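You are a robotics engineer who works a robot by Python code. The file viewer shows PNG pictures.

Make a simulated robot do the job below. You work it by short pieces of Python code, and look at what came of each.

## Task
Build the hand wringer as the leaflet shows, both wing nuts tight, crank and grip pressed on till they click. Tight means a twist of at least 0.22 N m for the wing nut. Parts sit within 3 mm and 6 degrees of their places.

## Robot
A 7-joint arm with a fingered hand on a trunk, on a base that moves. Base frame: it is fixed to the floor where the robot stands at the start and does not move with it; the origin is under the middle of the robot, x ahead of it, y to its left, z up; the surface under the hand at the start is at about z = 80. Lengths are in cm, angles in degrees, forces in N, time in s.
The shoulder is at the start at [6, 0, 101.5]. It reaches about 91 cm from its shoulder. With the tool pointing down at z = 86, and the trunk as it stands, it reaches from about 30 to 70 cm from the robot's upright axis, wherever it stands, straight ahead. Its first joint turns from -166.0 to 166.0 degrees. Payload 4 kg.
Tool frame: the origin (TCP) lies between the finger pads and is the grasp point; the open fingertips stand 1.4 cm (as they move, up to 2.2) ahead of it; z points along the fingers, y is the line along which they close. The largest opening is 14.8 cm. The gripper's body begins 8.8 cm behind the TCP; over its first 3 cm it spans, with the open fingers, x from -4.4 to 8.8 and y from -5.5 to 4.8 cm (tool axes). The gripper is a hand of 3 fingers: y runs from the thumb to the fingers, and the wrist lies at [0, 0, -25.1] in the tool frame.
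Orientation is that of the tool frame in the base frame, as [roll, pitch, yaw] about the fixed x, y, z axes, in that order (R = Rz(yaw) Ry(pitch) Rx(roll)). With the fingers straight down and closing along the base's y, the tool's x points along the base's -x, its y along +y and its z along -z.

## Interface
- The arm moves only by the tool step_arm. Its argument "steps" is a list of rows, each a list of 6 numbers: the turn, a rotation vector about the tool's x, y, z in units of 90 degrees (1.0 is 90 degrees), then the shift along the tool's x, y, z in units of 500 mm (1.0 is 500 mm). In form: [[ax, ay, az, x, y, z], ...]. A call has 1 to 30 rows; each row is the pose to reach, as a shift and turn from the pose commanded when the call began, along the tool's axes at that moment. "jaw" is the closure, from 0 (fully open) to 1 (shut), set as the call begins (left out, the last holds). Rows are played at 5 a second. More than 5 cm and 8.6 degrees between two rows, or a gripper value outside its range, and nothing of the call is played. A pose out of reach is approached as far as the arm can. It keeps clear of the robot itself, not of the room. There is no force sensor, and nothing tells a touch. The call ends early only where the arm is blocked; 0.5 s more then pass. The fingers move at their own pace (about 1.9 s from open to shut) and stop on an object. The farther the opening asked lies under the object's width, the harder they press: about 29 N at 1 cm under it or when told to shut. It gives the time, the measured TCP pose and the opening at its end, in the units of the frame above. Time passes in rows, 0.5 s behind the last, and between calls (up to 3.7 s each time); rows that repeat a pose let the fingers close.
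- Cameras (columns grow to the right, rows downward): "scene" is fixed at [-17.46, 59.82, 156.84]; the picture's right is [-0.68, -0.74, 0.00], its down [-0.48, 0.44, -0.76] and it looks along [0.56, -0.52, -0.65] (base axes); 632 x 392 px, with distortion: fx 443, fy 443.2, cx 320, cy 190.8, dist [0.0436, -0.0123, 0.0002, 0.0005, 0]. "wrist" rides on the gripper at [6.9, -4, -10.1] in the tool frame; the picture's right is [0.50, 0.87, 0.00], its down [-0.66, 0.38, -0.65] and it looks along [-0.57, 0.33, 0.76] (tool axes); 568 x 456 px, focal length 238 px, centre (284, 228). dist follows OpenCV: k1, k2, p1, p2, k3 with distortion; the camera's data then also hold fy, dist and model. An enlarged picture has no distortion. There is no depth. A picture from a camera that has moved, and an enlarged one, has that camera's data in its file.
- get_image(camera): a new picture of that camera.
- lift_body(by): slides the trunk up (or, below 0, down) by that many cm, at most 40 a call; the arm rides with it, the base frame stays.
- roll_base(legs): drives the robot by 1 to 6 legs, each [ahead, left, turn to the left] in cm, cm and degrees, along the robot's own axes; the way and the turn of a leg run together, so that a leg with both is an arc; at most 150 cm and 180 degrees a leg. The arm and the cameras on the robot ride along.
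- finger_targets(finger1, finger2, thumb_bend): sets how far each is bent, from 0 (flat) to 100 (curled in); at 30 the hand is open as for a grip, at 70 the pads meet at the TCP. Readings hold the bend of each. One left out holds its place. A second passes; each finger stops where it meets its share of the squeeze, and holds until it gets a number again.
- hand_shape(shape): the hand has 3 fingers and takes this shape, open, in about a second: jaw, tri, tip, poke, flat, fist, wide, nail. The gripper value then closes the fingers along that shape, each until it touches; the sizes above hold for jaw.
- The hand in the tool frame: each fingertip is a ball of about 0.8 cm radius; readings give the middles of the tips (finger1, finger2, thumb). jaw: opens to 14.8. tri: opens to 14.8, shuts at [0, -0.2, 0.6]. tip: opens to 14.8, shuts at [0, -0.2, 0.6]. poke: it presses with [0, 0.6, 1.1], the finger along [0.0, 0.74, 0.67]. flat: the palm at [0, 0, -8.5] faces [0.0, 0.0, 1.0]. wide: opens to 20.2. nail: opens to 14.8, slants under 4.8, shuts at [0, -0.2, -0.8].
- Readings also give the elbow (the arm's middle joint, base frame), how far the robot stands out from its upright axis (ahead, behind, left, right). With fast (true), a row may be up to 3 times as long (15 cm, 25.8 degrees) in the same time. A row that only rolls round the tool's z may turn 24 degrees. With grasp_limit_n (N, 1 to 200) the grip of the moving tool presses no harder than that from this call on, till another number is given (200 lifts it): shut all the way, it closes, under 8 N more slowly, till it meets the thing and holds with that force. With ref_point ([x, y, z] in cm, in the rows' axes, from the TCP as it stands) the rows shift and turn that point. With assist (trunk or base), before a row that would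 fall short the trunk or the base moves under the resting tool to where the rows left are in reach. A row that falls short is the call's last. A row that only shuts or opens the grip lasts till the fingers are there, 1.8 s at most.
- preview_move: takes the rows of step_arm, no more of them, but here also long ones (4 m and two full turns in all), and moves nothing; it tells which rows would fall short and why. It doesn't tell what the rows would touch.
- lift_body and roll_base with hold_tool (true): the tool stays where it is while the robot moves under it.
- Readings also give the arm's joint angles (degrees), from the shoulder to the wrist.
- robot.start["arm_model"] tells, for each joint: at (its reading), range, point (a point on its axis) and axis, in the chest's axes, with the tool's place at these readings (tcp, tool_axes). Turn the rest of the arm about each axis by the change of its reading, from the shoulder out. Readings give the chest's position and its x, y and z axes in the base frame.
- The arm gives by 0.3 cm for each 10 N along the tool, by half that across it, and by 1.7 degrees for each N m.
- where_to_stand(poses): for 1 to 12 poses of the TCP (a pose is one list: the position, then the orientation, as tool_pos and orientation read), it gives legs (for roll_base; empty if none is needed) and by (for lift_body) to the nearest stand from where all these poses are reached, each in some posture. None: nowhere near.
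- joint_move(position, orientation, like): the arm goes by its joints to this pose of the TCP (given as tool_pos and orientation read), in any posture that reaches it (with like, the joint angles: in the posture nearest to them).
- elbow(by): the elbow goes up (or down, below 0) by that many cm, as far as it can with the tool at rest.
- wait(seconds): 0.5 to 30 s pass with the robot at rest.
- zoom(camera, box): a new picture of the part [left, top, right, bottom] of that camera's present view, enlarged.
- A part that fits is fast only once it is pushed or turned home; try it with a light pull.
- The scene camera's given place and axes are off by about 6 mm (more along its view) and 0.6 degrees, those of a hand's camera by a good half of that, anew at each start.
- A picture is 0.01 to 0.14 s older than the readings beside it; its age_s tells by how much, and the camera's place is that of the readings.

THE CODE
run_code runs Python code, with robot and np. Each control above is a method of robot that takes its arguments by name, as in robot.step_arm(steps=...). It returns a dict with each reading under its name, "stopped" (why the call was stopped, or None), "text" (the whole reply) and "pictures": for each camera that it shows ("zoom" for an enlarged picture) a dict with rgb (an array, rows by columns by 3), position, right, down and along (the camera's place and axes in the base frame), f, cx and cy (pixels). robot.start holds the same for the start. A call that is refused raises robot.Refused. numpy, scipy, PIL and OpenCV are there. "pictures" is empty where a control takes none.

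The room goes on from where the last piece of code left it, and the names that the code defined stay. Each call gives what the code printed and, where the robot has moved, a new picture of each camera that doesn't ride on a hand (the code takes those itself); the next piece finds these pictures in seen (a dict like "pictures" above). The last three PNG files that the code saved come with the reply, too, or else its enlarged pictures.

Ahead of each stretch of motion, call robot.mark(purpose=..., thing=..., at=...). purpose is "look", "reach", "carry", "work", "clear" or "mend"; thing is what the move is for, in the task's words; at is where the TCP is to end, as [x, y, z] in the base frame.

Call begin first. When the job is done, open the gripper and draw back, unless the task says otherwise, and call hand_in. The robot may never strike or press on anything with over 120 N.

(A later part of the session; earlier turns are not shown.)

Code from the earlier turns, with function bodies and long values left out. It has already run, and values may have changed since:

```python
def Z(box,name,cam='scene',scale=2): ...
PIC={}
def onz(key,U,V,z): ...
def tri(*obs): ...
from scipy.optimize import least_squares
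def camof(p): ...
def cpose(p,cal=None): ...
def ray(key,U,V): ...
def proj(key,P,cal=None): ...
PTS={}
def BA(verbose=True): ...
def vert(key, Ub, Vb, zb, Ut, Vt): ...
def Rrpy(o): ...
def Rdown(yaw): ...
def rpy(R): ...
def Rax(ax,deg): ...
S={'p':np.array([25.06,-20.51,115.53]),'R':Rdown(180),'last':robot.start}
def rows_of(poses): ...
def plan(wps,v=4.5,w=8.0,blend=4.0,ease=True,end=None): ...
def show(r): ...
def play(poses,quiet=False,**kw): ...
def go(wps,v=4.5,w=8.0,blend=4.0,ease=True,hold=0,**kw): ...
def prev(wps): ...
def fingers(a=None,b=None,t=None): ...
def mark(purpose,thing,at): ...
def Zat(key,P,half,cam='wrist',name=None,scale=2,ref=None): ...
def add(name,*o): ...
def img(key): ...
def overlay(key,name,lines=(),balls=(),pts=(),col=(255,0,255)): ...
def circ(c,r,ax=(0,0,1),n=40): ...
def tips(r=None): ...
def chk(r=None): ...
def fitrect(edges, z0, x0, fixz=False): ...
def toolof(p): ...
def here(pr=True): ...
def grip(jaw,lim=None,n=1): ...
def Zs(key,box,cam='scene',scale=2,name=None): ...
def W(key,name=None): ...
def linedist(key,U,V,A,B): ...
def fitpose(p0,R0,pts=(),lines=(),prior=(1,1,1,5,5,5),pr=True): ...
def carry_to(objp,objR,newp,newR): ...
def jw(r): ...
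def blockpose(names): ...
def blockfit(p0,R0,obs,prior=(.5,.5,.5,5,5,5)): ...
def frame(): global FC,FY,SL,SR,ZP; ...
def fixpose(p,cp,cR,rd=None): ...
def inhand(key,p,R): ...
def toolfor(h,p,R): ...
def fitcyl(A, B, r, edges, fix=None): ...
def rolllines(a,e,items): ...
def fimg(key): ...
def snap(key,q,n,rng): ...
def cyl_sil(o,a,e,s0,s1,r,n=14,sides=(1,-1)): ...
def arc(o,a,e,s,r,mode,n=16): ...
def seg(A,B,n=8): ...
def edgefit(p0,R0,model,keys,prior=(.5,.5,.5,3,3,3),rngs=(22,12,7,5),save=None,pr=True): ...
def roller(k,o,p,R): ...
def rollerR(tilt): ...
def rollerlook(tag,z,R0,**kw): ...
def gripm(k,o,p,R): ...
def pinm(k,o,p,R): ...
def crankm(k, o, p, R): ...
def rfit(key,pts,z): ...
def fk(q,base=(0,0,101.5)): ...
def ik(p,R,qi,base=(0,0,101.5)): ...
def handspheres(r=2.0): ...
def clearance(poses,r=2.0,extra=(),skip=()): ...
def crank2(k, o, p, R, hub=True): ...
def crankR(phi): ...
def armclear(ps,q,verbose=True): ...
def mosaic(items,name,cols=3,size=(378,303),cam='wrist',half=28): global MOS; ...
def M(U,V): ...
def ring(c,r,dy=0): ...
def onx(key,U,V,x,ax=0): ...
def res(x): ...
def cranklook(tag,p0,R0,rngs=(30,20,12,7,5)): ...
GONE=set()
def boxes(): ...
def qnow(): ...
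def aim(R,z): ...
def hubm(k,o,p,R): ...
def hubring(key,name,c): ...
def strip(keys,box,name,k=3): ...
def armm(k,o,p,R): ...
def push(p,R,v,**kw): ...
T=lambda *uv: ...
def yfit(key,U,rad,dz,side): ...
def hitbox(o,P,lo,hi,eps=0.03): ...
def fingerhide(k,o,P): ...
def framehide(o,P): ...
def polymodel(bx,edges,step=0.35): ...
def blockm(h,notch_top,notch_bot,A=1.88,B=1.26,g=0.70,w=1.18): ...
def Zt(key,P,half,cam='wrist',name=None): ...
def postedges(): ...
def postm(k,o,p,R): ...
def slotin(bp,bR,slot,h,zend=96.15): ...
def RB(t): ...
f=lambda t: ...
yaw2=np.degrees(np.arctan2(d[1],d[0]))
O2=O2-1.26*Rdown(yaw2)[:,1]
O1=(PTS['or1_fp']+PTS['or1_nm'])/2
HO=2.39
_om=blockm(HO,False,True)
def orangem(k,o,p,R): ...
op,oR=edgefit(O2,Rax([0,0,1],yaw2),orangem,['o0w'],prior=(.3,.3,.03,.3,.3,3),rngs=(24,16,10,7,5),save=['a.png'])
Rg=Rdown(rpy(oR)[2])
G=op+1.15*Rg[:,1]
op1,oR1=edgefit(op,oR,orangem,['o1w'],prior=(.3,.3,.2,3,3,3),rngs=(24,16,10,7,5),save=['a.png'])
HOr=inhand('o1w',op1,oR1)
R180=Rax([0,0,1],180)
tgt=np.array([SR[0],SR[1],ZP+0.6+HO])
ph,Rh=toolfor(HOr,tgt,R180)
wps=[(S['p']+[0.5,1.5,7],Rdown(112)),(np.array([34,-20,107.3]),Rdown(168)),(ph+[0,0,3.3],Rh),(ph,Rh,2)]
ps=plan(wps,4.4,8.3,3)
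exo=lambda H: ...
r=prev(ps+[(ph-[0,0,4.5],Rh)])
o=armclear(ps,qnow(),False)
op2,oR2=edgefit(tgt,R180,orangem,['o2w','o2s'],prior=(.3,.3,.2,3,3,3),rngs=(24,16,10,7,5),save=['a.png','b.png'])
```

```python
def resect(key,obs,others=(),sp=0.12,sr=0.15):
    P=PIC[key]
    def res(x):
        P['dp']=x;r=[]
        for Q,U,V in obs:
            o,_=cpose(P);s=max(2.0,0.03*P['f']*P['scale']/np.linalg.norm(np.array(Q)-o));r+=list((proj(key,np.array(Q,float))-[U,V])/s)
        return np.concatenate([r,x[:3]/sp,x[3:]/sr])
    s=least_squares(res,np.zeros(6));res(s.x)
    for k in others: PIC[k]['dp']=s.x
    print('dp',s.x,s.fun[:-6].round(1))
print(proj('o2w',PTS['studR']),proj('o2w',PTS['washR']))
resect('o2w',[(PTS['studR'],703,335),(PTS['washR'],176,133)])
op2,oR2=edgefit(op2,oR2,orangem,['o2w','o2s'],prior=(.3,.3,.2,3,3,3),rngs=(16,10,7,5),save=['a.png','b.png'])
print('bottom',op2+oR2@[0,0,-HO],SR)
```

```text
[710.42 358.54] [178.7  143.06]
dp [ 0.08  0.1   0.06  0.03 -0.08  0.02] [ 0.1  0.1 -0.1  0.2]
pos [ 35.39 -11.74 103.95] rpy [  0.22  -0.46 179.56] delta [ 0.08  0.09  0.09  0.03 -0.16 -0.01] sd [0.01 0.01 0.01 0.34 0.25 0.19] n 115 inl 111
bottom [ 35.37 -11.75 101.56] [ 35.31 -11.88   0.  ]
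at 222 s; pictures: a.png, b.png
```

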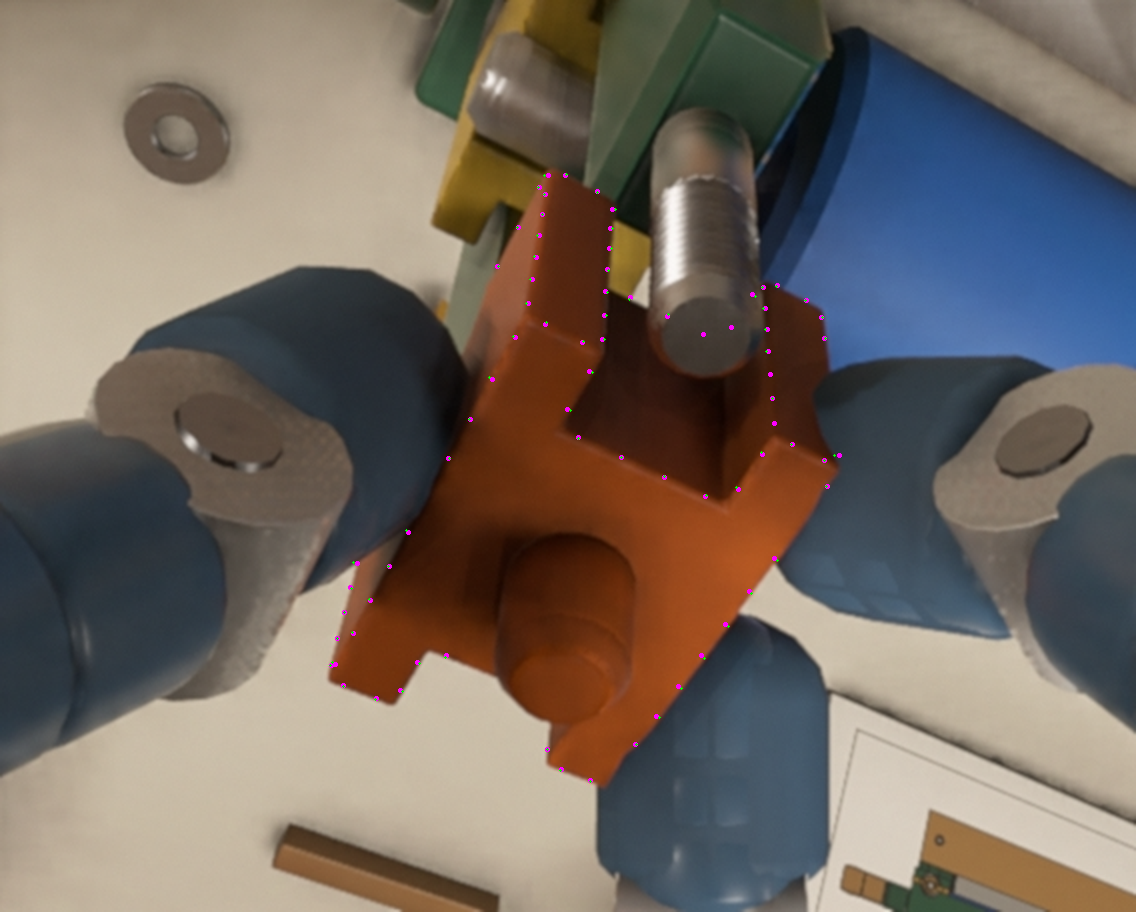

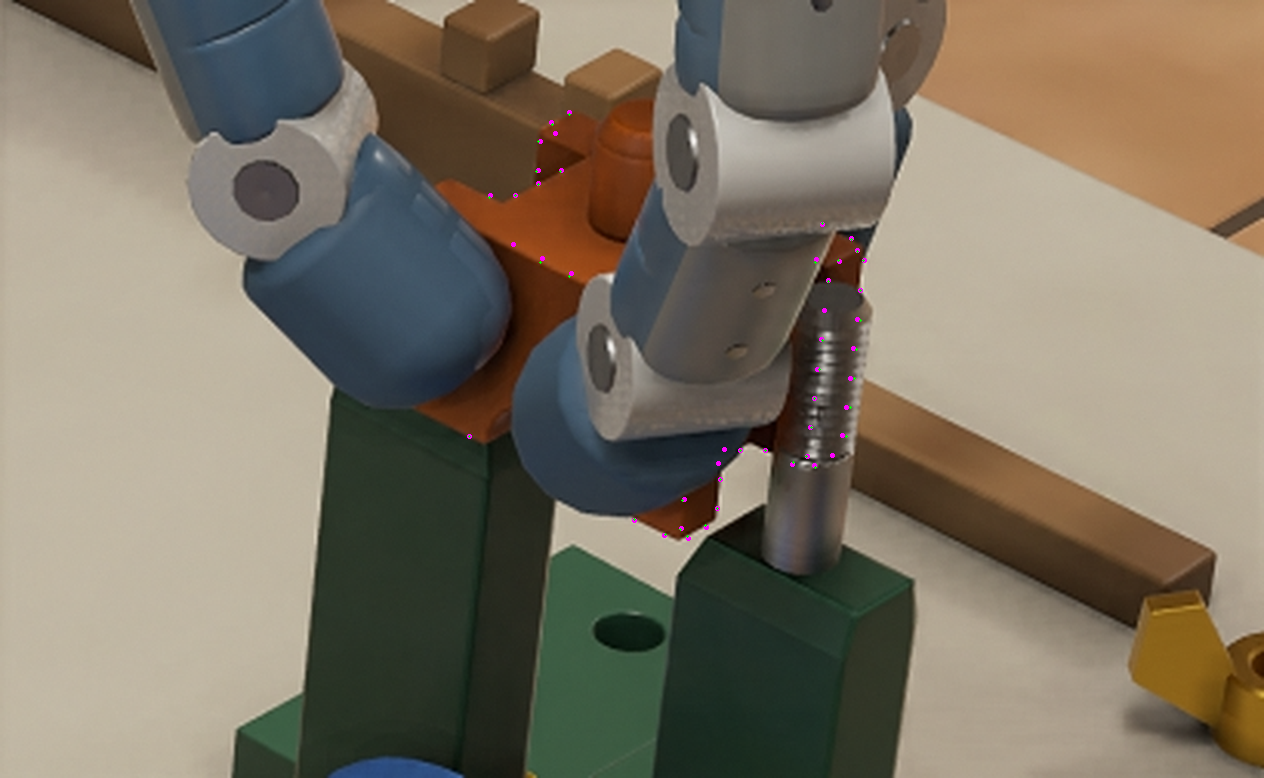

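```python
def slotin2(bp,bR,slot,h,Rt,zend):
    p1,R1=carry_to(bp,bR,[slot[0],slot[1],ZP+0.25+h],Rt);p2=p1.copy();p2[2]-=1.0;p3=p1.copy();p3[2]=zend
    go([(p1,R1,0.5),(p2,R1,0.7),(p3,R1,1.4)],blend=0.05,w=2)
    return np.array([slot[0],slot[1],ZP+0.25+h-(p1[2]-zend)])
e=slotin2(op2,oR2,SR+[-0.02,-0.06,0],HO,R180,99.7);print(e)
Zt('o3s',e+[0,0,-1.5],28,'scene',name='a.png')
mark('clear','orange block',S['p']+[0,0,7])
fingers(64,64,52.5)
Zt('o4s',e+[0,0,-1.5],28,'scene',name='b.png');Zt('o4w',e+[0,0,-2],85,name='c.png')
```

```text
t 223.7 pos [ 35.16 -10.96  99.67] ori [179.7, 0.3, -180.0] | err [ 0.05  0.09 -0.03] [-0.06 -0.23 -0.09] | open 2.34 bend [66.0, 66.0, 61.0] | q [29.8, -5.8, 8.1, 121.2, 1.4, 64.3, -112.4] trunk [-45.0, 14.0] stopped None
[ 35.29 -11.94  99.72]
t 224.9 pos [ 35.11 -10.98  99.68] ori [179.7, 0.3, -180.0] | err [ 0.    0.07 -0.02] [-0.06 -0.23 -0.09] | open 4.23 bend [64.0, 64.0, 51.0] | q [29.8, -5.8, 8.1, 121.2, 1.3, 64.4, -112.4] trunk [-45.0, 14.0] stopped None
tips [[1.6, 1.07, 0.59], [-1.58, 0.95, 0.67], [0.08, -4.41, 0.63]]
at 225 s; pictures: scene, a.png, b.png, c.png
```

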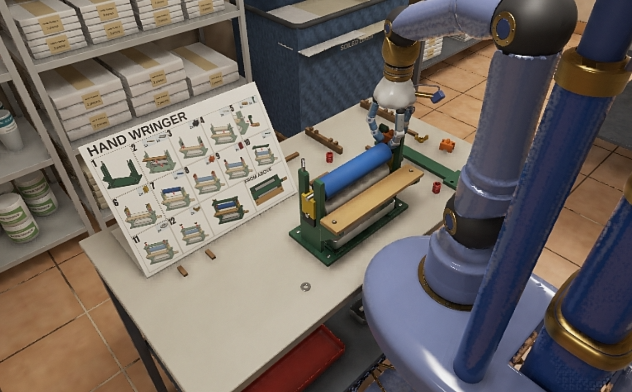

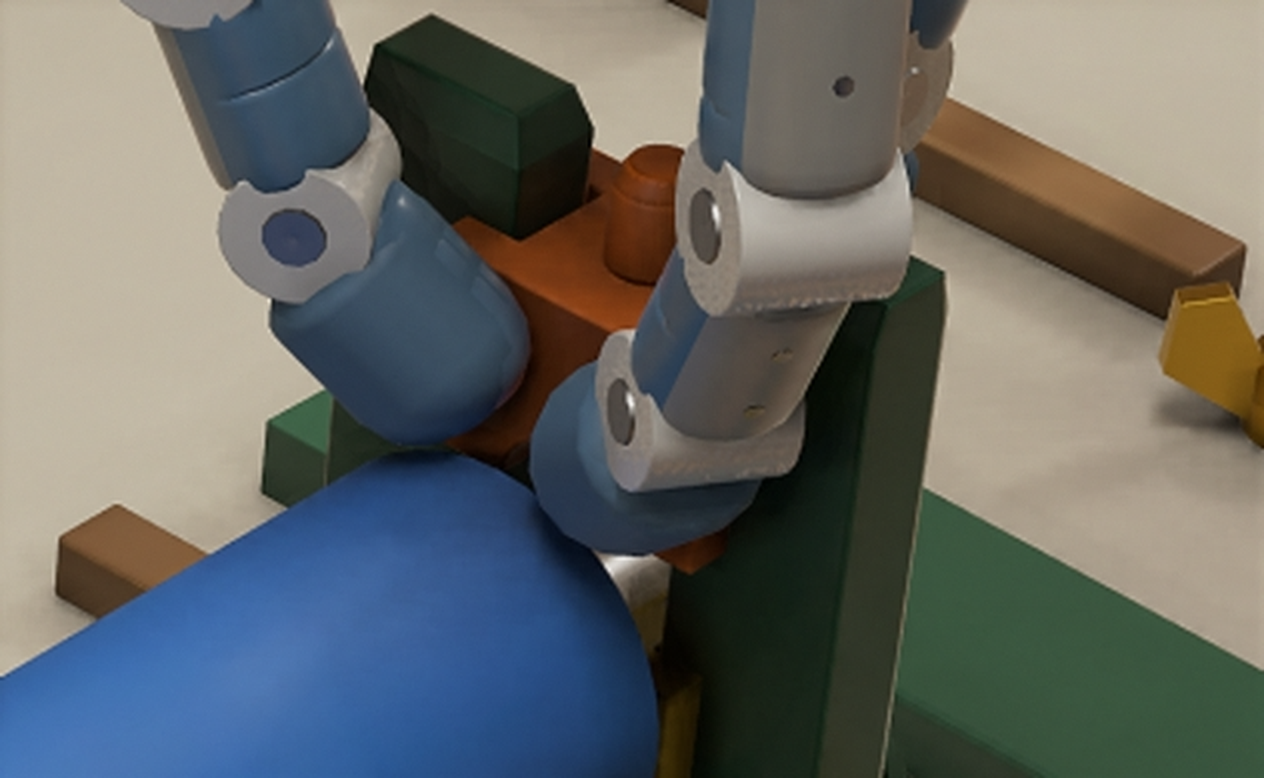

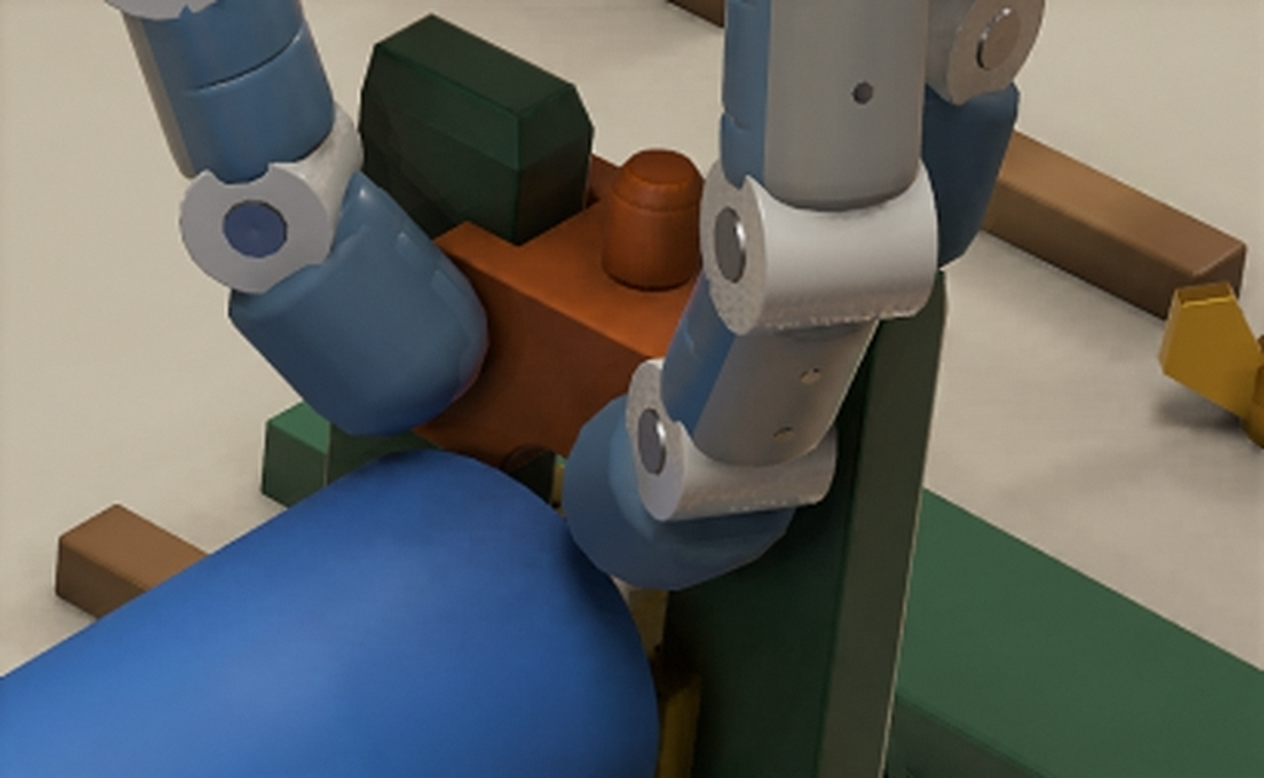

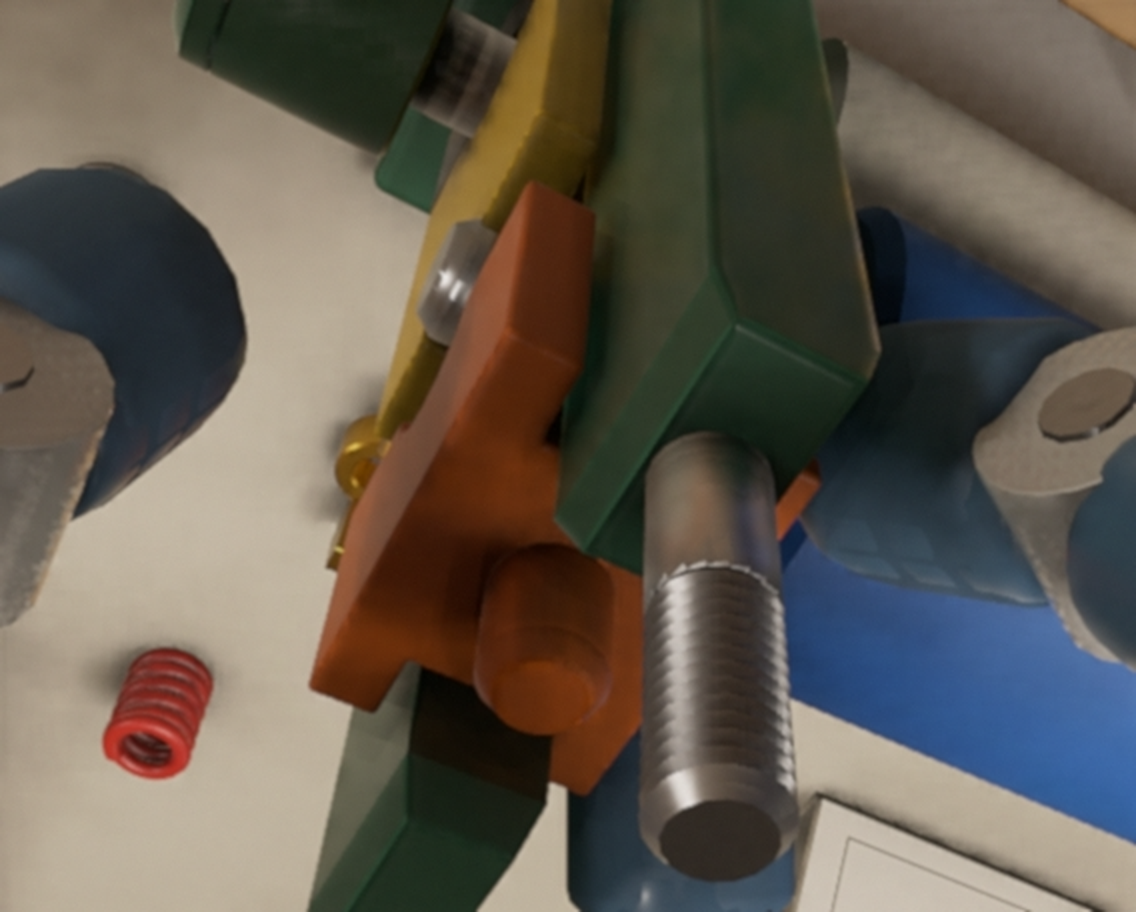

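```python
yaw1=193.6;Rg=Rdown(yaw1);G=O1+1.15*Rg[:,1];G[2]=82.4;HV=G+[0,0,4.5]
go([(S['p']+[0,0.45,0.05],S['R'])],v=0.5)
Zt('o5s',e+[0,0,-1.5],28,'scene',name='a.png')
wps=[(S['p']+[0,0,8.0],Rdown(180)),(np.array([36,-22,106]),Rdown(185)),(HV+[0,1.5,5],Rg),(HV,Rg,3)]
ps=plan(wps,4.6,8,3);clearance(ps,r=[1.95,1.95,4.1]);r=prev(ps+[(G,Rg)]);o=armclear(ps+[(G,Rg)],qnow())
```

```text
t 225.6 pos [ 35.05 -10.75  99.72] ori [179.7, 0.3, -180.0] | err [-0.06 -0.15 -0.03] [-0.06 -0.23 -0.09] | open 4.01 bend [65.0, 65.0, 51.0] | q [29.5, -6.2, 8.4, 121.4, 1.4, 64.5, -111.7] trunk [-45.0, 14.0] stopped None
{'cheekR': (0.9, 0), 'studR': (1.0, 0), 'oranges': (1.8, 11), 'blue2': (2.5, 0)} 12
every row is in reach
fingertips at the last pose, as now bent (base frame): [[35.3, -40.6, 81.8], [38.1, -39.9, 81.8], [38.0, -45.4, 81.8]]
[  29.   -7.    8.  118.    1.   69. -112.] 0.0 16.2 [  6.   1. 135.] [ 35. -11. 127.]
[  32.   -5.    5.  107.    0.   78. -120.] 0.0 16.2 [  7.  -0. 135.] [ 35. -15. 132.]
[  38.    4.   -0.  101.    0.   75. -134.] 0.0 16.2 [ 11.  -4. 135.] [ 36. -24. 130.]
[  43.   14.   -3.   98.    1.   68. -145.] 0.0 16.2 [ 15.  -8. 133.] [ 36. -30. 124.]
[  48.   26.   -3.   91.    1.   63. -154.] 0.0 16.2 [ 18. -14. 130.] [ 37. -37. 119.]
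[  51.   34.   -3.   88.    2.   58. -158.] 0.0 16.1 [ 20. -17. 127.] [ 37. -41. 113.]
[  51.   39.   -3.   90.    2.   51. -158.] 0.0 15.6 [ 21. -19. 125.] [ 37. -41. 107.]
[  51.   39.   -3.   90.    2.   51. -158.] 0.0 15.6 [ 21. -19. 125.] [ 37. -41. 107.]
at 226 s; pictures: scene, a.png
```

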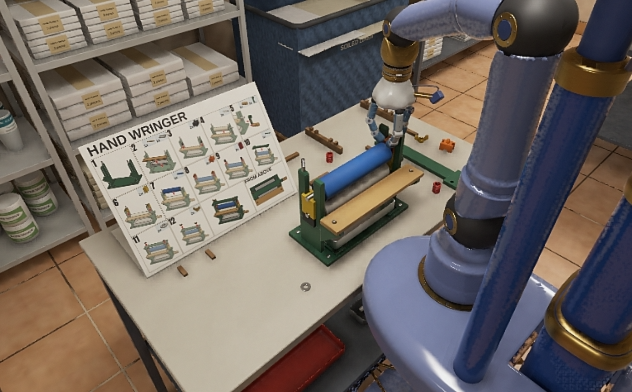

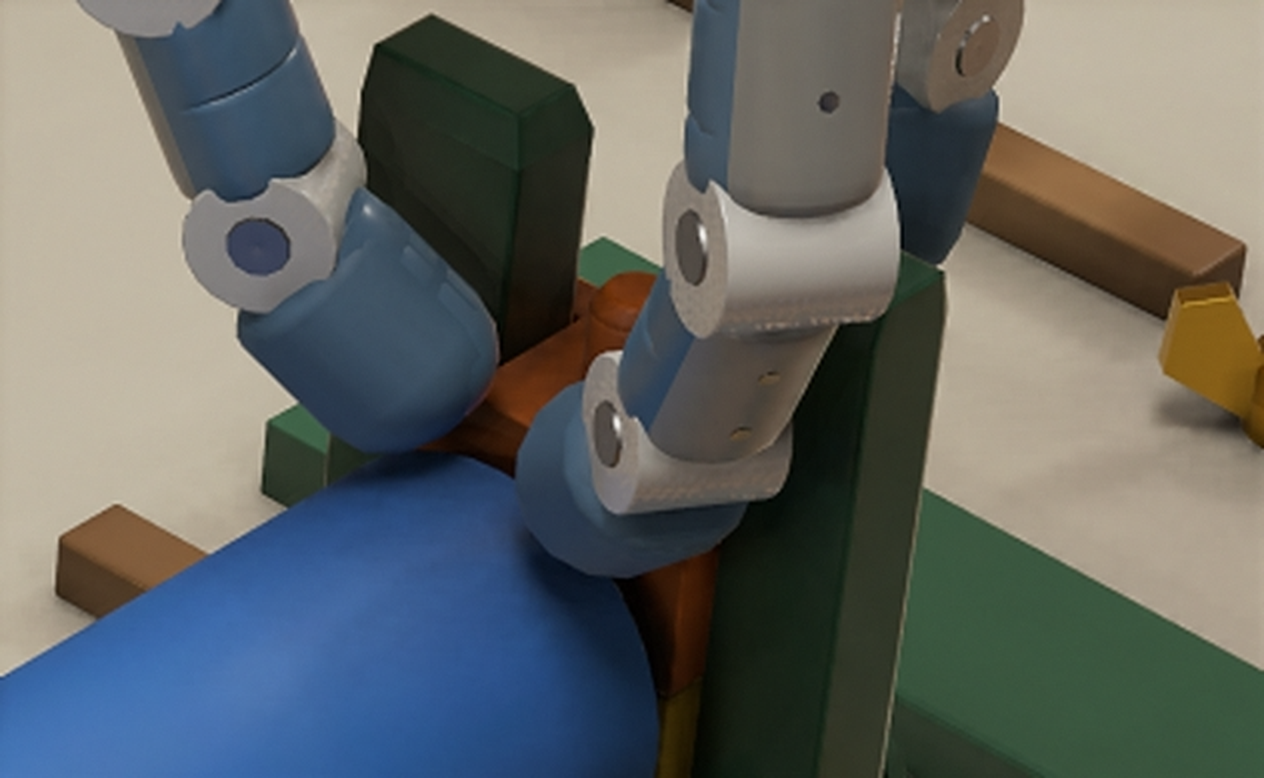

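```python
mark('reach','orange block',G)
play(ps)
Zt('o6w',O1+[0,0,-1],70);Zt('o6s',O1+[0,0,-1],25,'scene');Zt('o6r',SR+[0,0,97.5],28,'scene',name='c.png')
op,oR=edgefit(O1,Rax([0,0,1],yaw1),orangem,['o6w','o6s'],prior=(.3,.3,.05,.3,.3,3),rngs=(24,16,10,7,5),save=['a.png','b.png']);print(S['last']['fingertips'])
```

```text
t 228.4 pos [ 36.95 -41.24  86.86] ori [-180.0, 0.0, -166.4] | err [ 0.04 -0.03 -0.04] [-0. -0.  0.] | open 3.86 bend [64.0, 64.0, 52.0] | q [52.5, 35.6, -0.8, 87.8, 0.6, 56.6, -157.1] trunk [-45.0, 14.0] stopped None
pos [ 37.16 -42.3   82.41] rpy [   0.4    -0.12 -163.91] delta [-0.03  0.03 -0.05 -0.42  0.01  2.49] sd [0.   0.   0.01 0.19 0.16 0.12] n 185 inl 183
[[1.63, 1.0, 0.59], [-1.57, 1.01, 0.57], [0.06, -4.1, 0.59]]
at 228 s; pictures: scene, c.png, a.png, b.png
```

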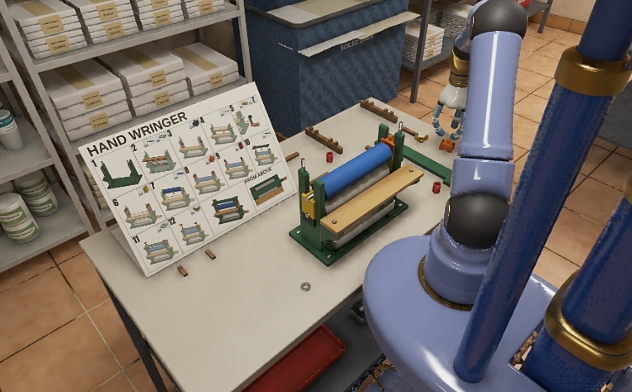

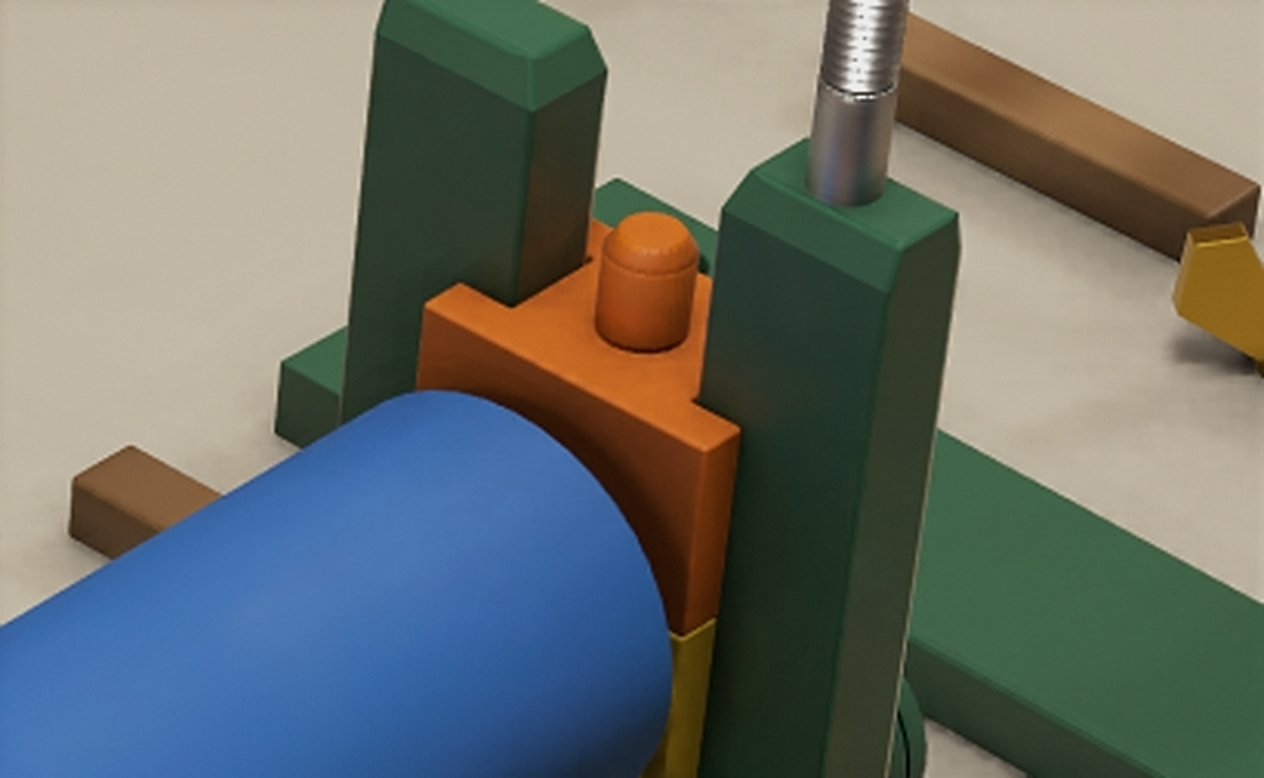

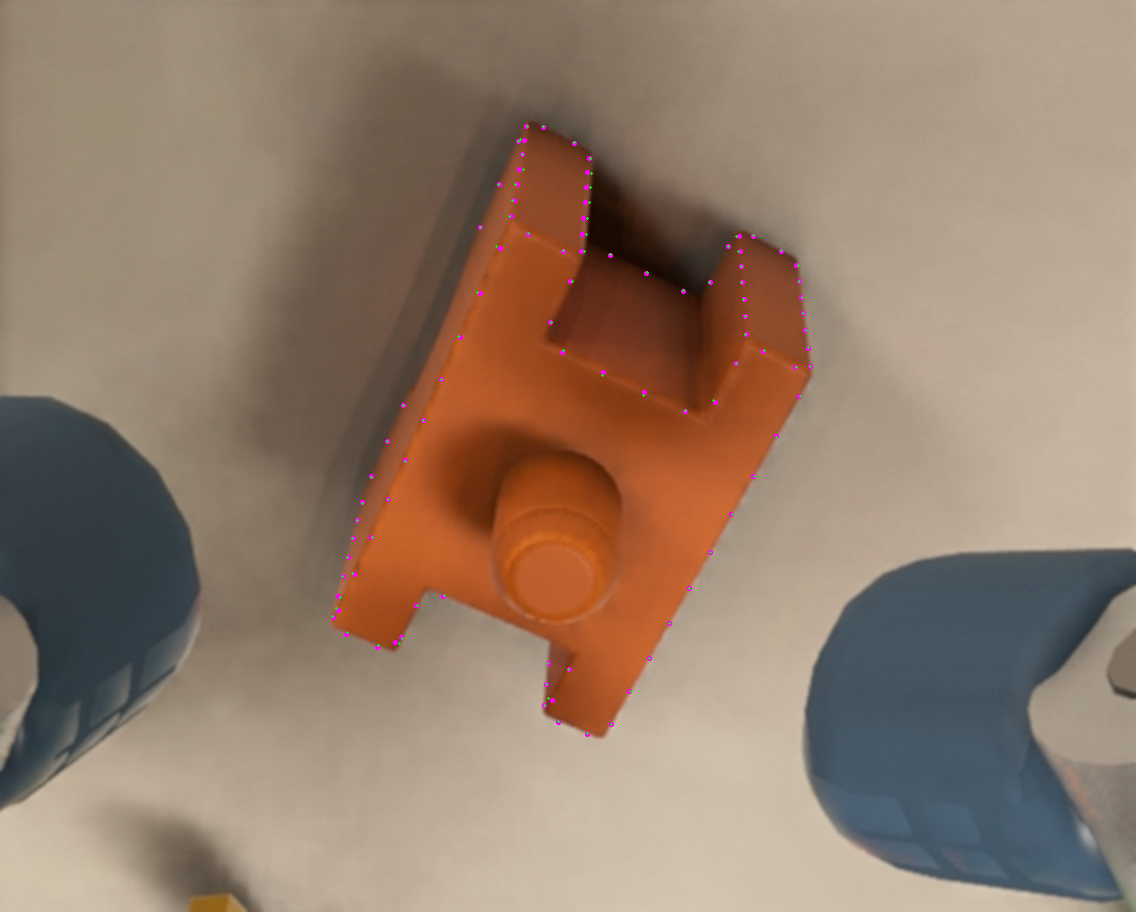

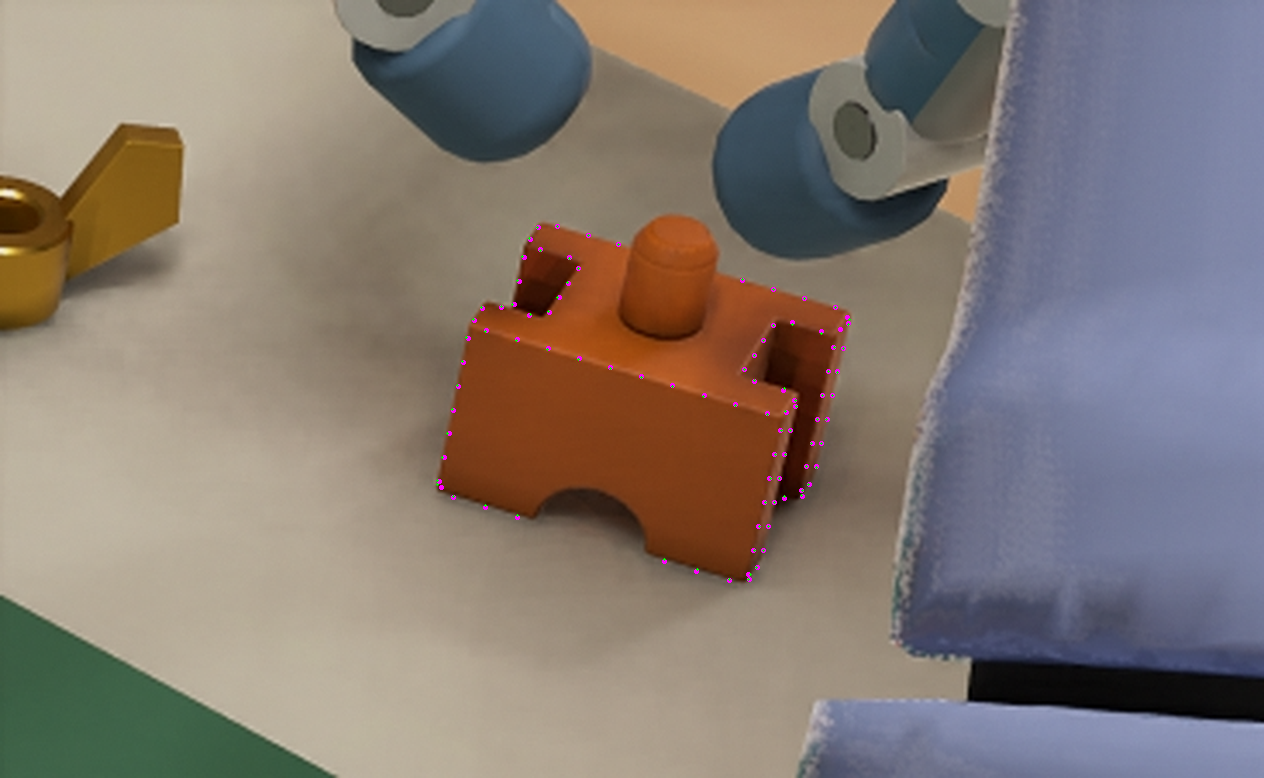

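```python
Rg=Rdown(rpy(oR)[2]);G=op+1.15*Rg[:,1];G[2]=82.35
go([(G+[0,0,2.0],Rg),(G,Rg,1.3)],v=2.5,blend=0.5)
fingers(67.3,67.3,63)
Zt('o7w',op+[0,0,-1],70);Zt('o7s',op+[0,0,-1],25,'scene')
op1,oR1=edgefit(op,oR,orangem,['o7w'],prior=(.3,.3,.2,3,3,3),rngs=(24,16,10,7,5),save=['a.png'])
HOr=inhand('o7w',op1,oR1);print(HOr)
assert abs(HOr[0][1]+1.04)<0.25 and abs(HOr[0][0])<0.3 and abs(S['last']['opening']-2.4)<0.2
GONE.add('oranges')
tgt=np.array([SL[0],SL[1],ZP+0.6+HO])
ph,Rh=toolfor(HOr,tgt,R180)
wps=[(S['p']+[0,1.5,8],Rdown(194)),(np.array([37,-20,107.8]),Rdown(188)),(ph+[0,0,3.6],Rh),(ph,Rh,2)]
ps=plan(wps,4.6,8.3,3.2)
clearance(ps,r=[1.5,1.5,2.9],extra=exo(HOr));r=prev(ps+[(ph-[0,0,4.5],Rh)]);o=armclear(ps,qnow(),False)
assert 'every row' in r['text'] and min(a[2] for a in o)>3
mark('carry','orange block',ph-[0,0,4.2])
play(ps)
Zt('o8w',tgt+[0,0,-2],85);Zt('o8s',tgt+[0,0,-2],28,'scene')
op2,oR2=edgefit(tgt,R180,orangem,['o8w','o8s'],prior=(.3,.3,.2,3,3,3),rngs=(24,16,10,7,5),save=['a.png','b.png'])
print('bottom',op2+oR2@[0,0,-HO],SL,inhand('o8w',op2,oR2),proj('o8w',PTS['studL']),proj('o8w',PTS['pLn_ni']),proj('o8w',PTS['pLn_no']))
```

```text
t 229.7 pos [ 37.12 -41.29  82.46] ori [180.0, 0.1, -163.9] | err [ 0.28 -0.09  0.11] [ 0.03 -0.1   0.01] | open 3.86 bend [64.0, 64.0, 52.0] | q [53.1, 39.6, 0.1, 89.8, 0.0, 50.5, -159.1] trunk [-45.0, 14.0] stopped None
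t 231.0 pos [ 37.15 -41.26  82.45] ori [-179.9, 0.2, -163.9] | err [ 0.31 -0.06  0.1 ] [-0.04 -0.22  0.01] | open 2.39 bend [66.0, 66.0, 61.0] | q [53.1, 39.6, 0.1, 89.9, 0.0, 50.4, -159.1] trunk [-45.0, 14.0] stopped None
tips [[1.17, 0.89, 0.5], [-1.19, 0.81, 0.75], [0.03, -2.82, 0.74]]
pos [ 37.13 -42.32  82.58] rpy [   0.21   -0.43 -163.85] delta [-0.03 -0.01  0.17  0.09  0.35  0.06] sd [0.01 0.01 0.03 0.31 0.28 0.2 ] n 77 inl 77
(array([ 0.15, -1.06, -0.21]), array([[ 1.  , -0.  , -0.01],
       [-0.  , -1.  ,  0.  ],
       [-0.01, -0.  , -1.  ]]))
{'cheekL': (0.6, 17), 'studL': (0.3, 16), 'studR': (2.0, 9), 'table': (2.5, 0), 'nut2': (3.5, 0), 'blue2': (3.5, 17)} 18
every row is in reach
fingertips at the last pose, as now bent (base frame): [[34.3, 15.0, 98.7], [36.7, 14.9, 98.6], [35.5, 11.3, 98.6]]
t 235.0 pos [ 35.45  14.05 103.68] ori [179.9, 0.6, -180.0] | err [-0.02 -0.13 -0.12] [-0.06 -0.05  0.08] | open 2.33 bend [67.0, 67.0, 60.0] | q [14.3, -6.8, 36.7, 113.4, 4.1, 71.5, -69.0] trunk [-45.0, 14.0] stopped None
pos [ 35.47  13.   103.74] rpy [ -0.18  -2.89 179.7 ] delta [ 0.14 -0.12 -0.26  0.19  2.89 -0.3 ] sd [0.02 0.01 0.01 0.39 0.51 0.27] n 81 inl 80
bottom [ 35.35  13.01 101.36] [35.32 13.12  0.  ] (array([ 0.  , -1.08, -0.03]), array([[ 1.  ,  0.01, -0.06],
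       [ 0.01, -1.  , -0.  ],
       [-0.06,  0.  , -1.  ]])) [416.43 789.11] [714.74  23.73] [811.06  80.23]
at 235 s; pictures: scene, a.png, b.png
```

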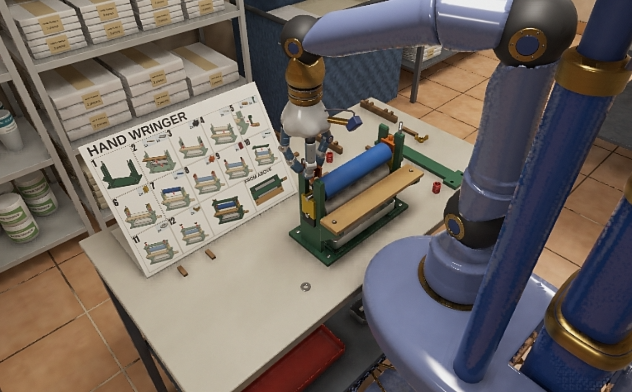

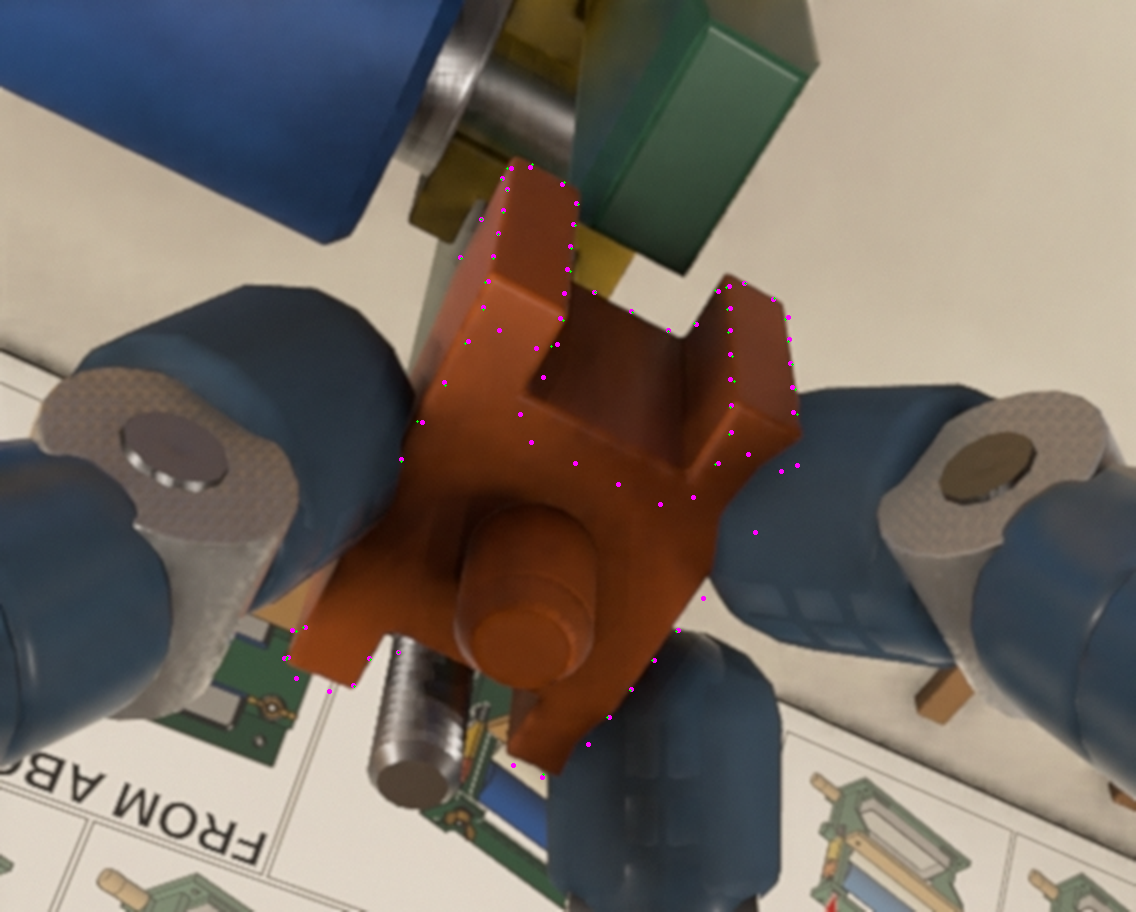

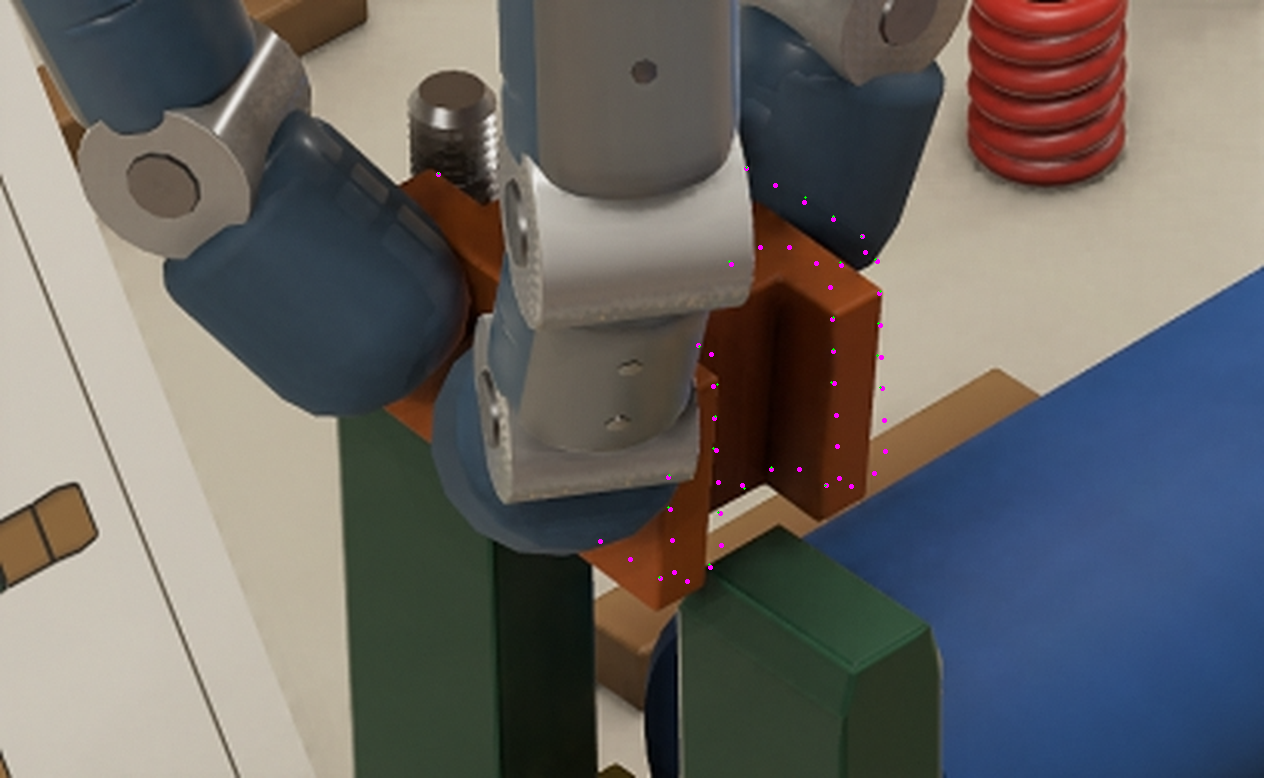

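```python
resect('o8w',[(PTS['studL'],413,783),(PTS['pLn_ni'],709,25),(PTS['pLn_no'],808,78)])
h=HO
obs=[((1.88,1.26,0),'o8s',880,290),((1.88,.7,0),'o8s',838,314),((1.88,.7,-h),'o8s',822,520),((1.88,1.26,-h),'o8s',866,495),((1.88,-1.26,-h),'o8s',657,609),
((1.88,-1.26,0),'o8w',800,436),((1.88,-.7,0),'o8w',733,405),((1.88,.7,0),'o8w',565,315),((1.88,1.26,0),'o8w',495,283),((-1.88,1.26,0),'o8w',289,660),((-1.88,.7,0),'o8w',355,686),((1.88,1.26,-h),'o8w',513,158),((1.88,-.7,-h),'o8w',727,275)]
op2,oR2=fitpose(tgt,R180,pts=obs,prior=(.5,.5,.5,10,10,10))
op2,oR2=edgefit(op2,oR2,orangem,['o8w','o8s'],prior=(.3,.3,.2,3,3,3),rngs=(10,7,5),save=['a.png','b.png'])
print('bottom',op2+oR2@[0,0,-HO],SL,inhand('o8w',op2,oR2),S['last']['fingertips'])
```

```text
dp [-0.03  0.02  0.07  0.   -0.01  0.02] [ 0.2  0.4  0.4 -0.6 -0.5  0.3]
pos [ 35.35  13.03 103.59] rpy [  -1.69    3.43 -179.99] delta [ 0.03 -0.09 -0.41  1.69 -3.43  0.06] sd [0.02 0.01 0.02 0.49 0.43 0.37] 
 res [ 1.1 -0.6 -0.3 -0.3 -0.2  0.9  0.3  0.8  0.3  1.4  0.4  1.   0.8  0.3 -0.2  0.4 -0.8 -0.8 -0.3  0.9 -0.7  1.1  0.6  0.  -0.8 -0.6]
pos [ 35.34  13.04 103.58] rpy [  -1.8     3.81 -179.99] delta [-0.01  0.   -0.01  0.11 -0.38  0.  ] sd [0.01 0.01 0.01 0.31 0.26 0.23] n 123 inl 122
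bottom [ 35.5   13.11 101.2 ] [35.32 13.12  0.  ] (array([ 0.13, -1.04,  0.13]), array([[ 1.  , -0.  ,  0.06],
       [ 0.  , -1.  , -0.03],
       [ 0.06,  0.03, -1.  ]])) [[1.08, 0.77, 0.59], [-1.08, 0.79, 0.6], [0.03, -2.82, 0.74]]
at 235 s; pictures: a.png, b.png
```

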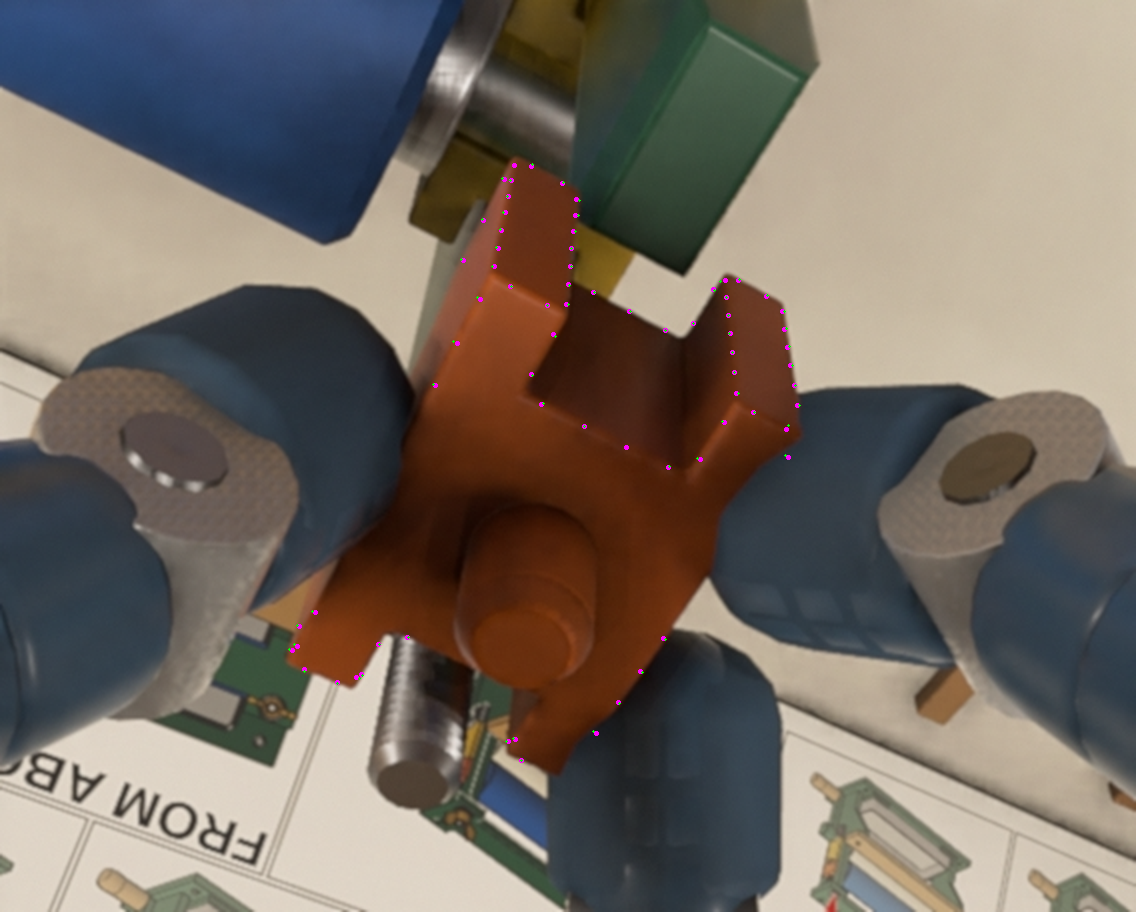

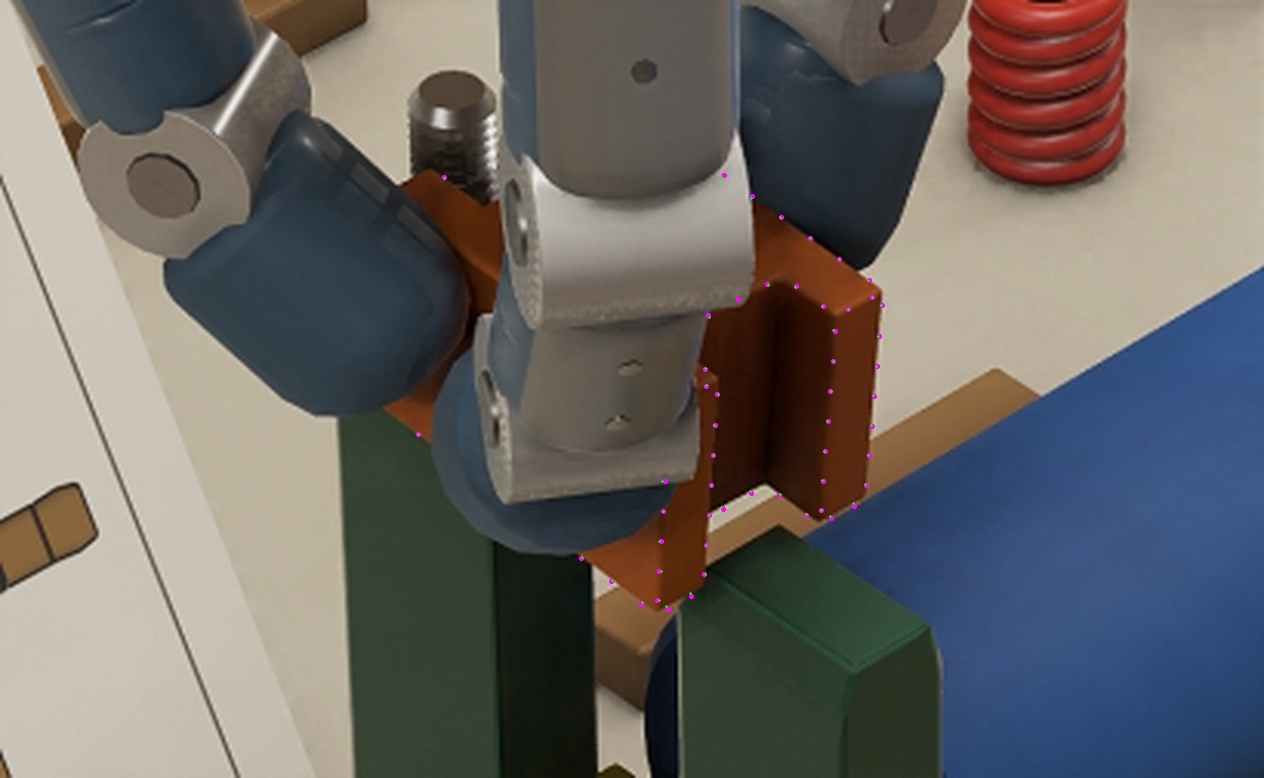

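```python
p1,R1=carry_to(op2,oR2,[SL[0],SL[1]+0.04,ZP+0.15+HO],R180);p2=p1-[0,0,1.0];p3=p1.copy();p3[2]=99.9
go([(p1,R1,0.5),(p2,R1,0.7),(p3,R1,1.4)],blend=0.05,w=3)
Zt('o9s',SL+[0,0,98],28,'scene',name='a.png')
mark('clear','orange block',S['p']+[0,0,7])
fingers(62,62,55)
Zt('oas',SL+[0,0,98],28,'scene',name='b.png');Zt('oaw',SL+[0,0,98],85,name='c.png')
```

```text
t 236.6 pos [35.54 14.29 99.95] ori [-178.4, -2.8, 179.9] | err [ 0.07 -0.02  0.05] [ 0.05 -0.45  0.09] | open 2.33 bend [67.0, 67.0, 60.0] | q [12.9, -0.7, 38.5, 115.3, 0.3, 68.6, -64.6] trunk [-45.0, 14.0] stopped None
t 237.8 pos [35.53 14.33 99.93] ori [-178.5, -2.9, -180.0] | err [0.06 0.02 0.03] [ 0.15 -0.35  0.18] | open 3.66 bend [62.0, 62.0, 55.0] | q [12.9, -0.7, 38.5, 115.3, 0.3, 68.5, -64.6] trunk [-45.0, 14.0] stopped None
tips [[1.88, 1.11, 0.57], [-1.89, 1.15, 0.61], [0.02, -3.56, 0.61]]
at 238 s; pictures: scene, a.png, b.png, c.png
```

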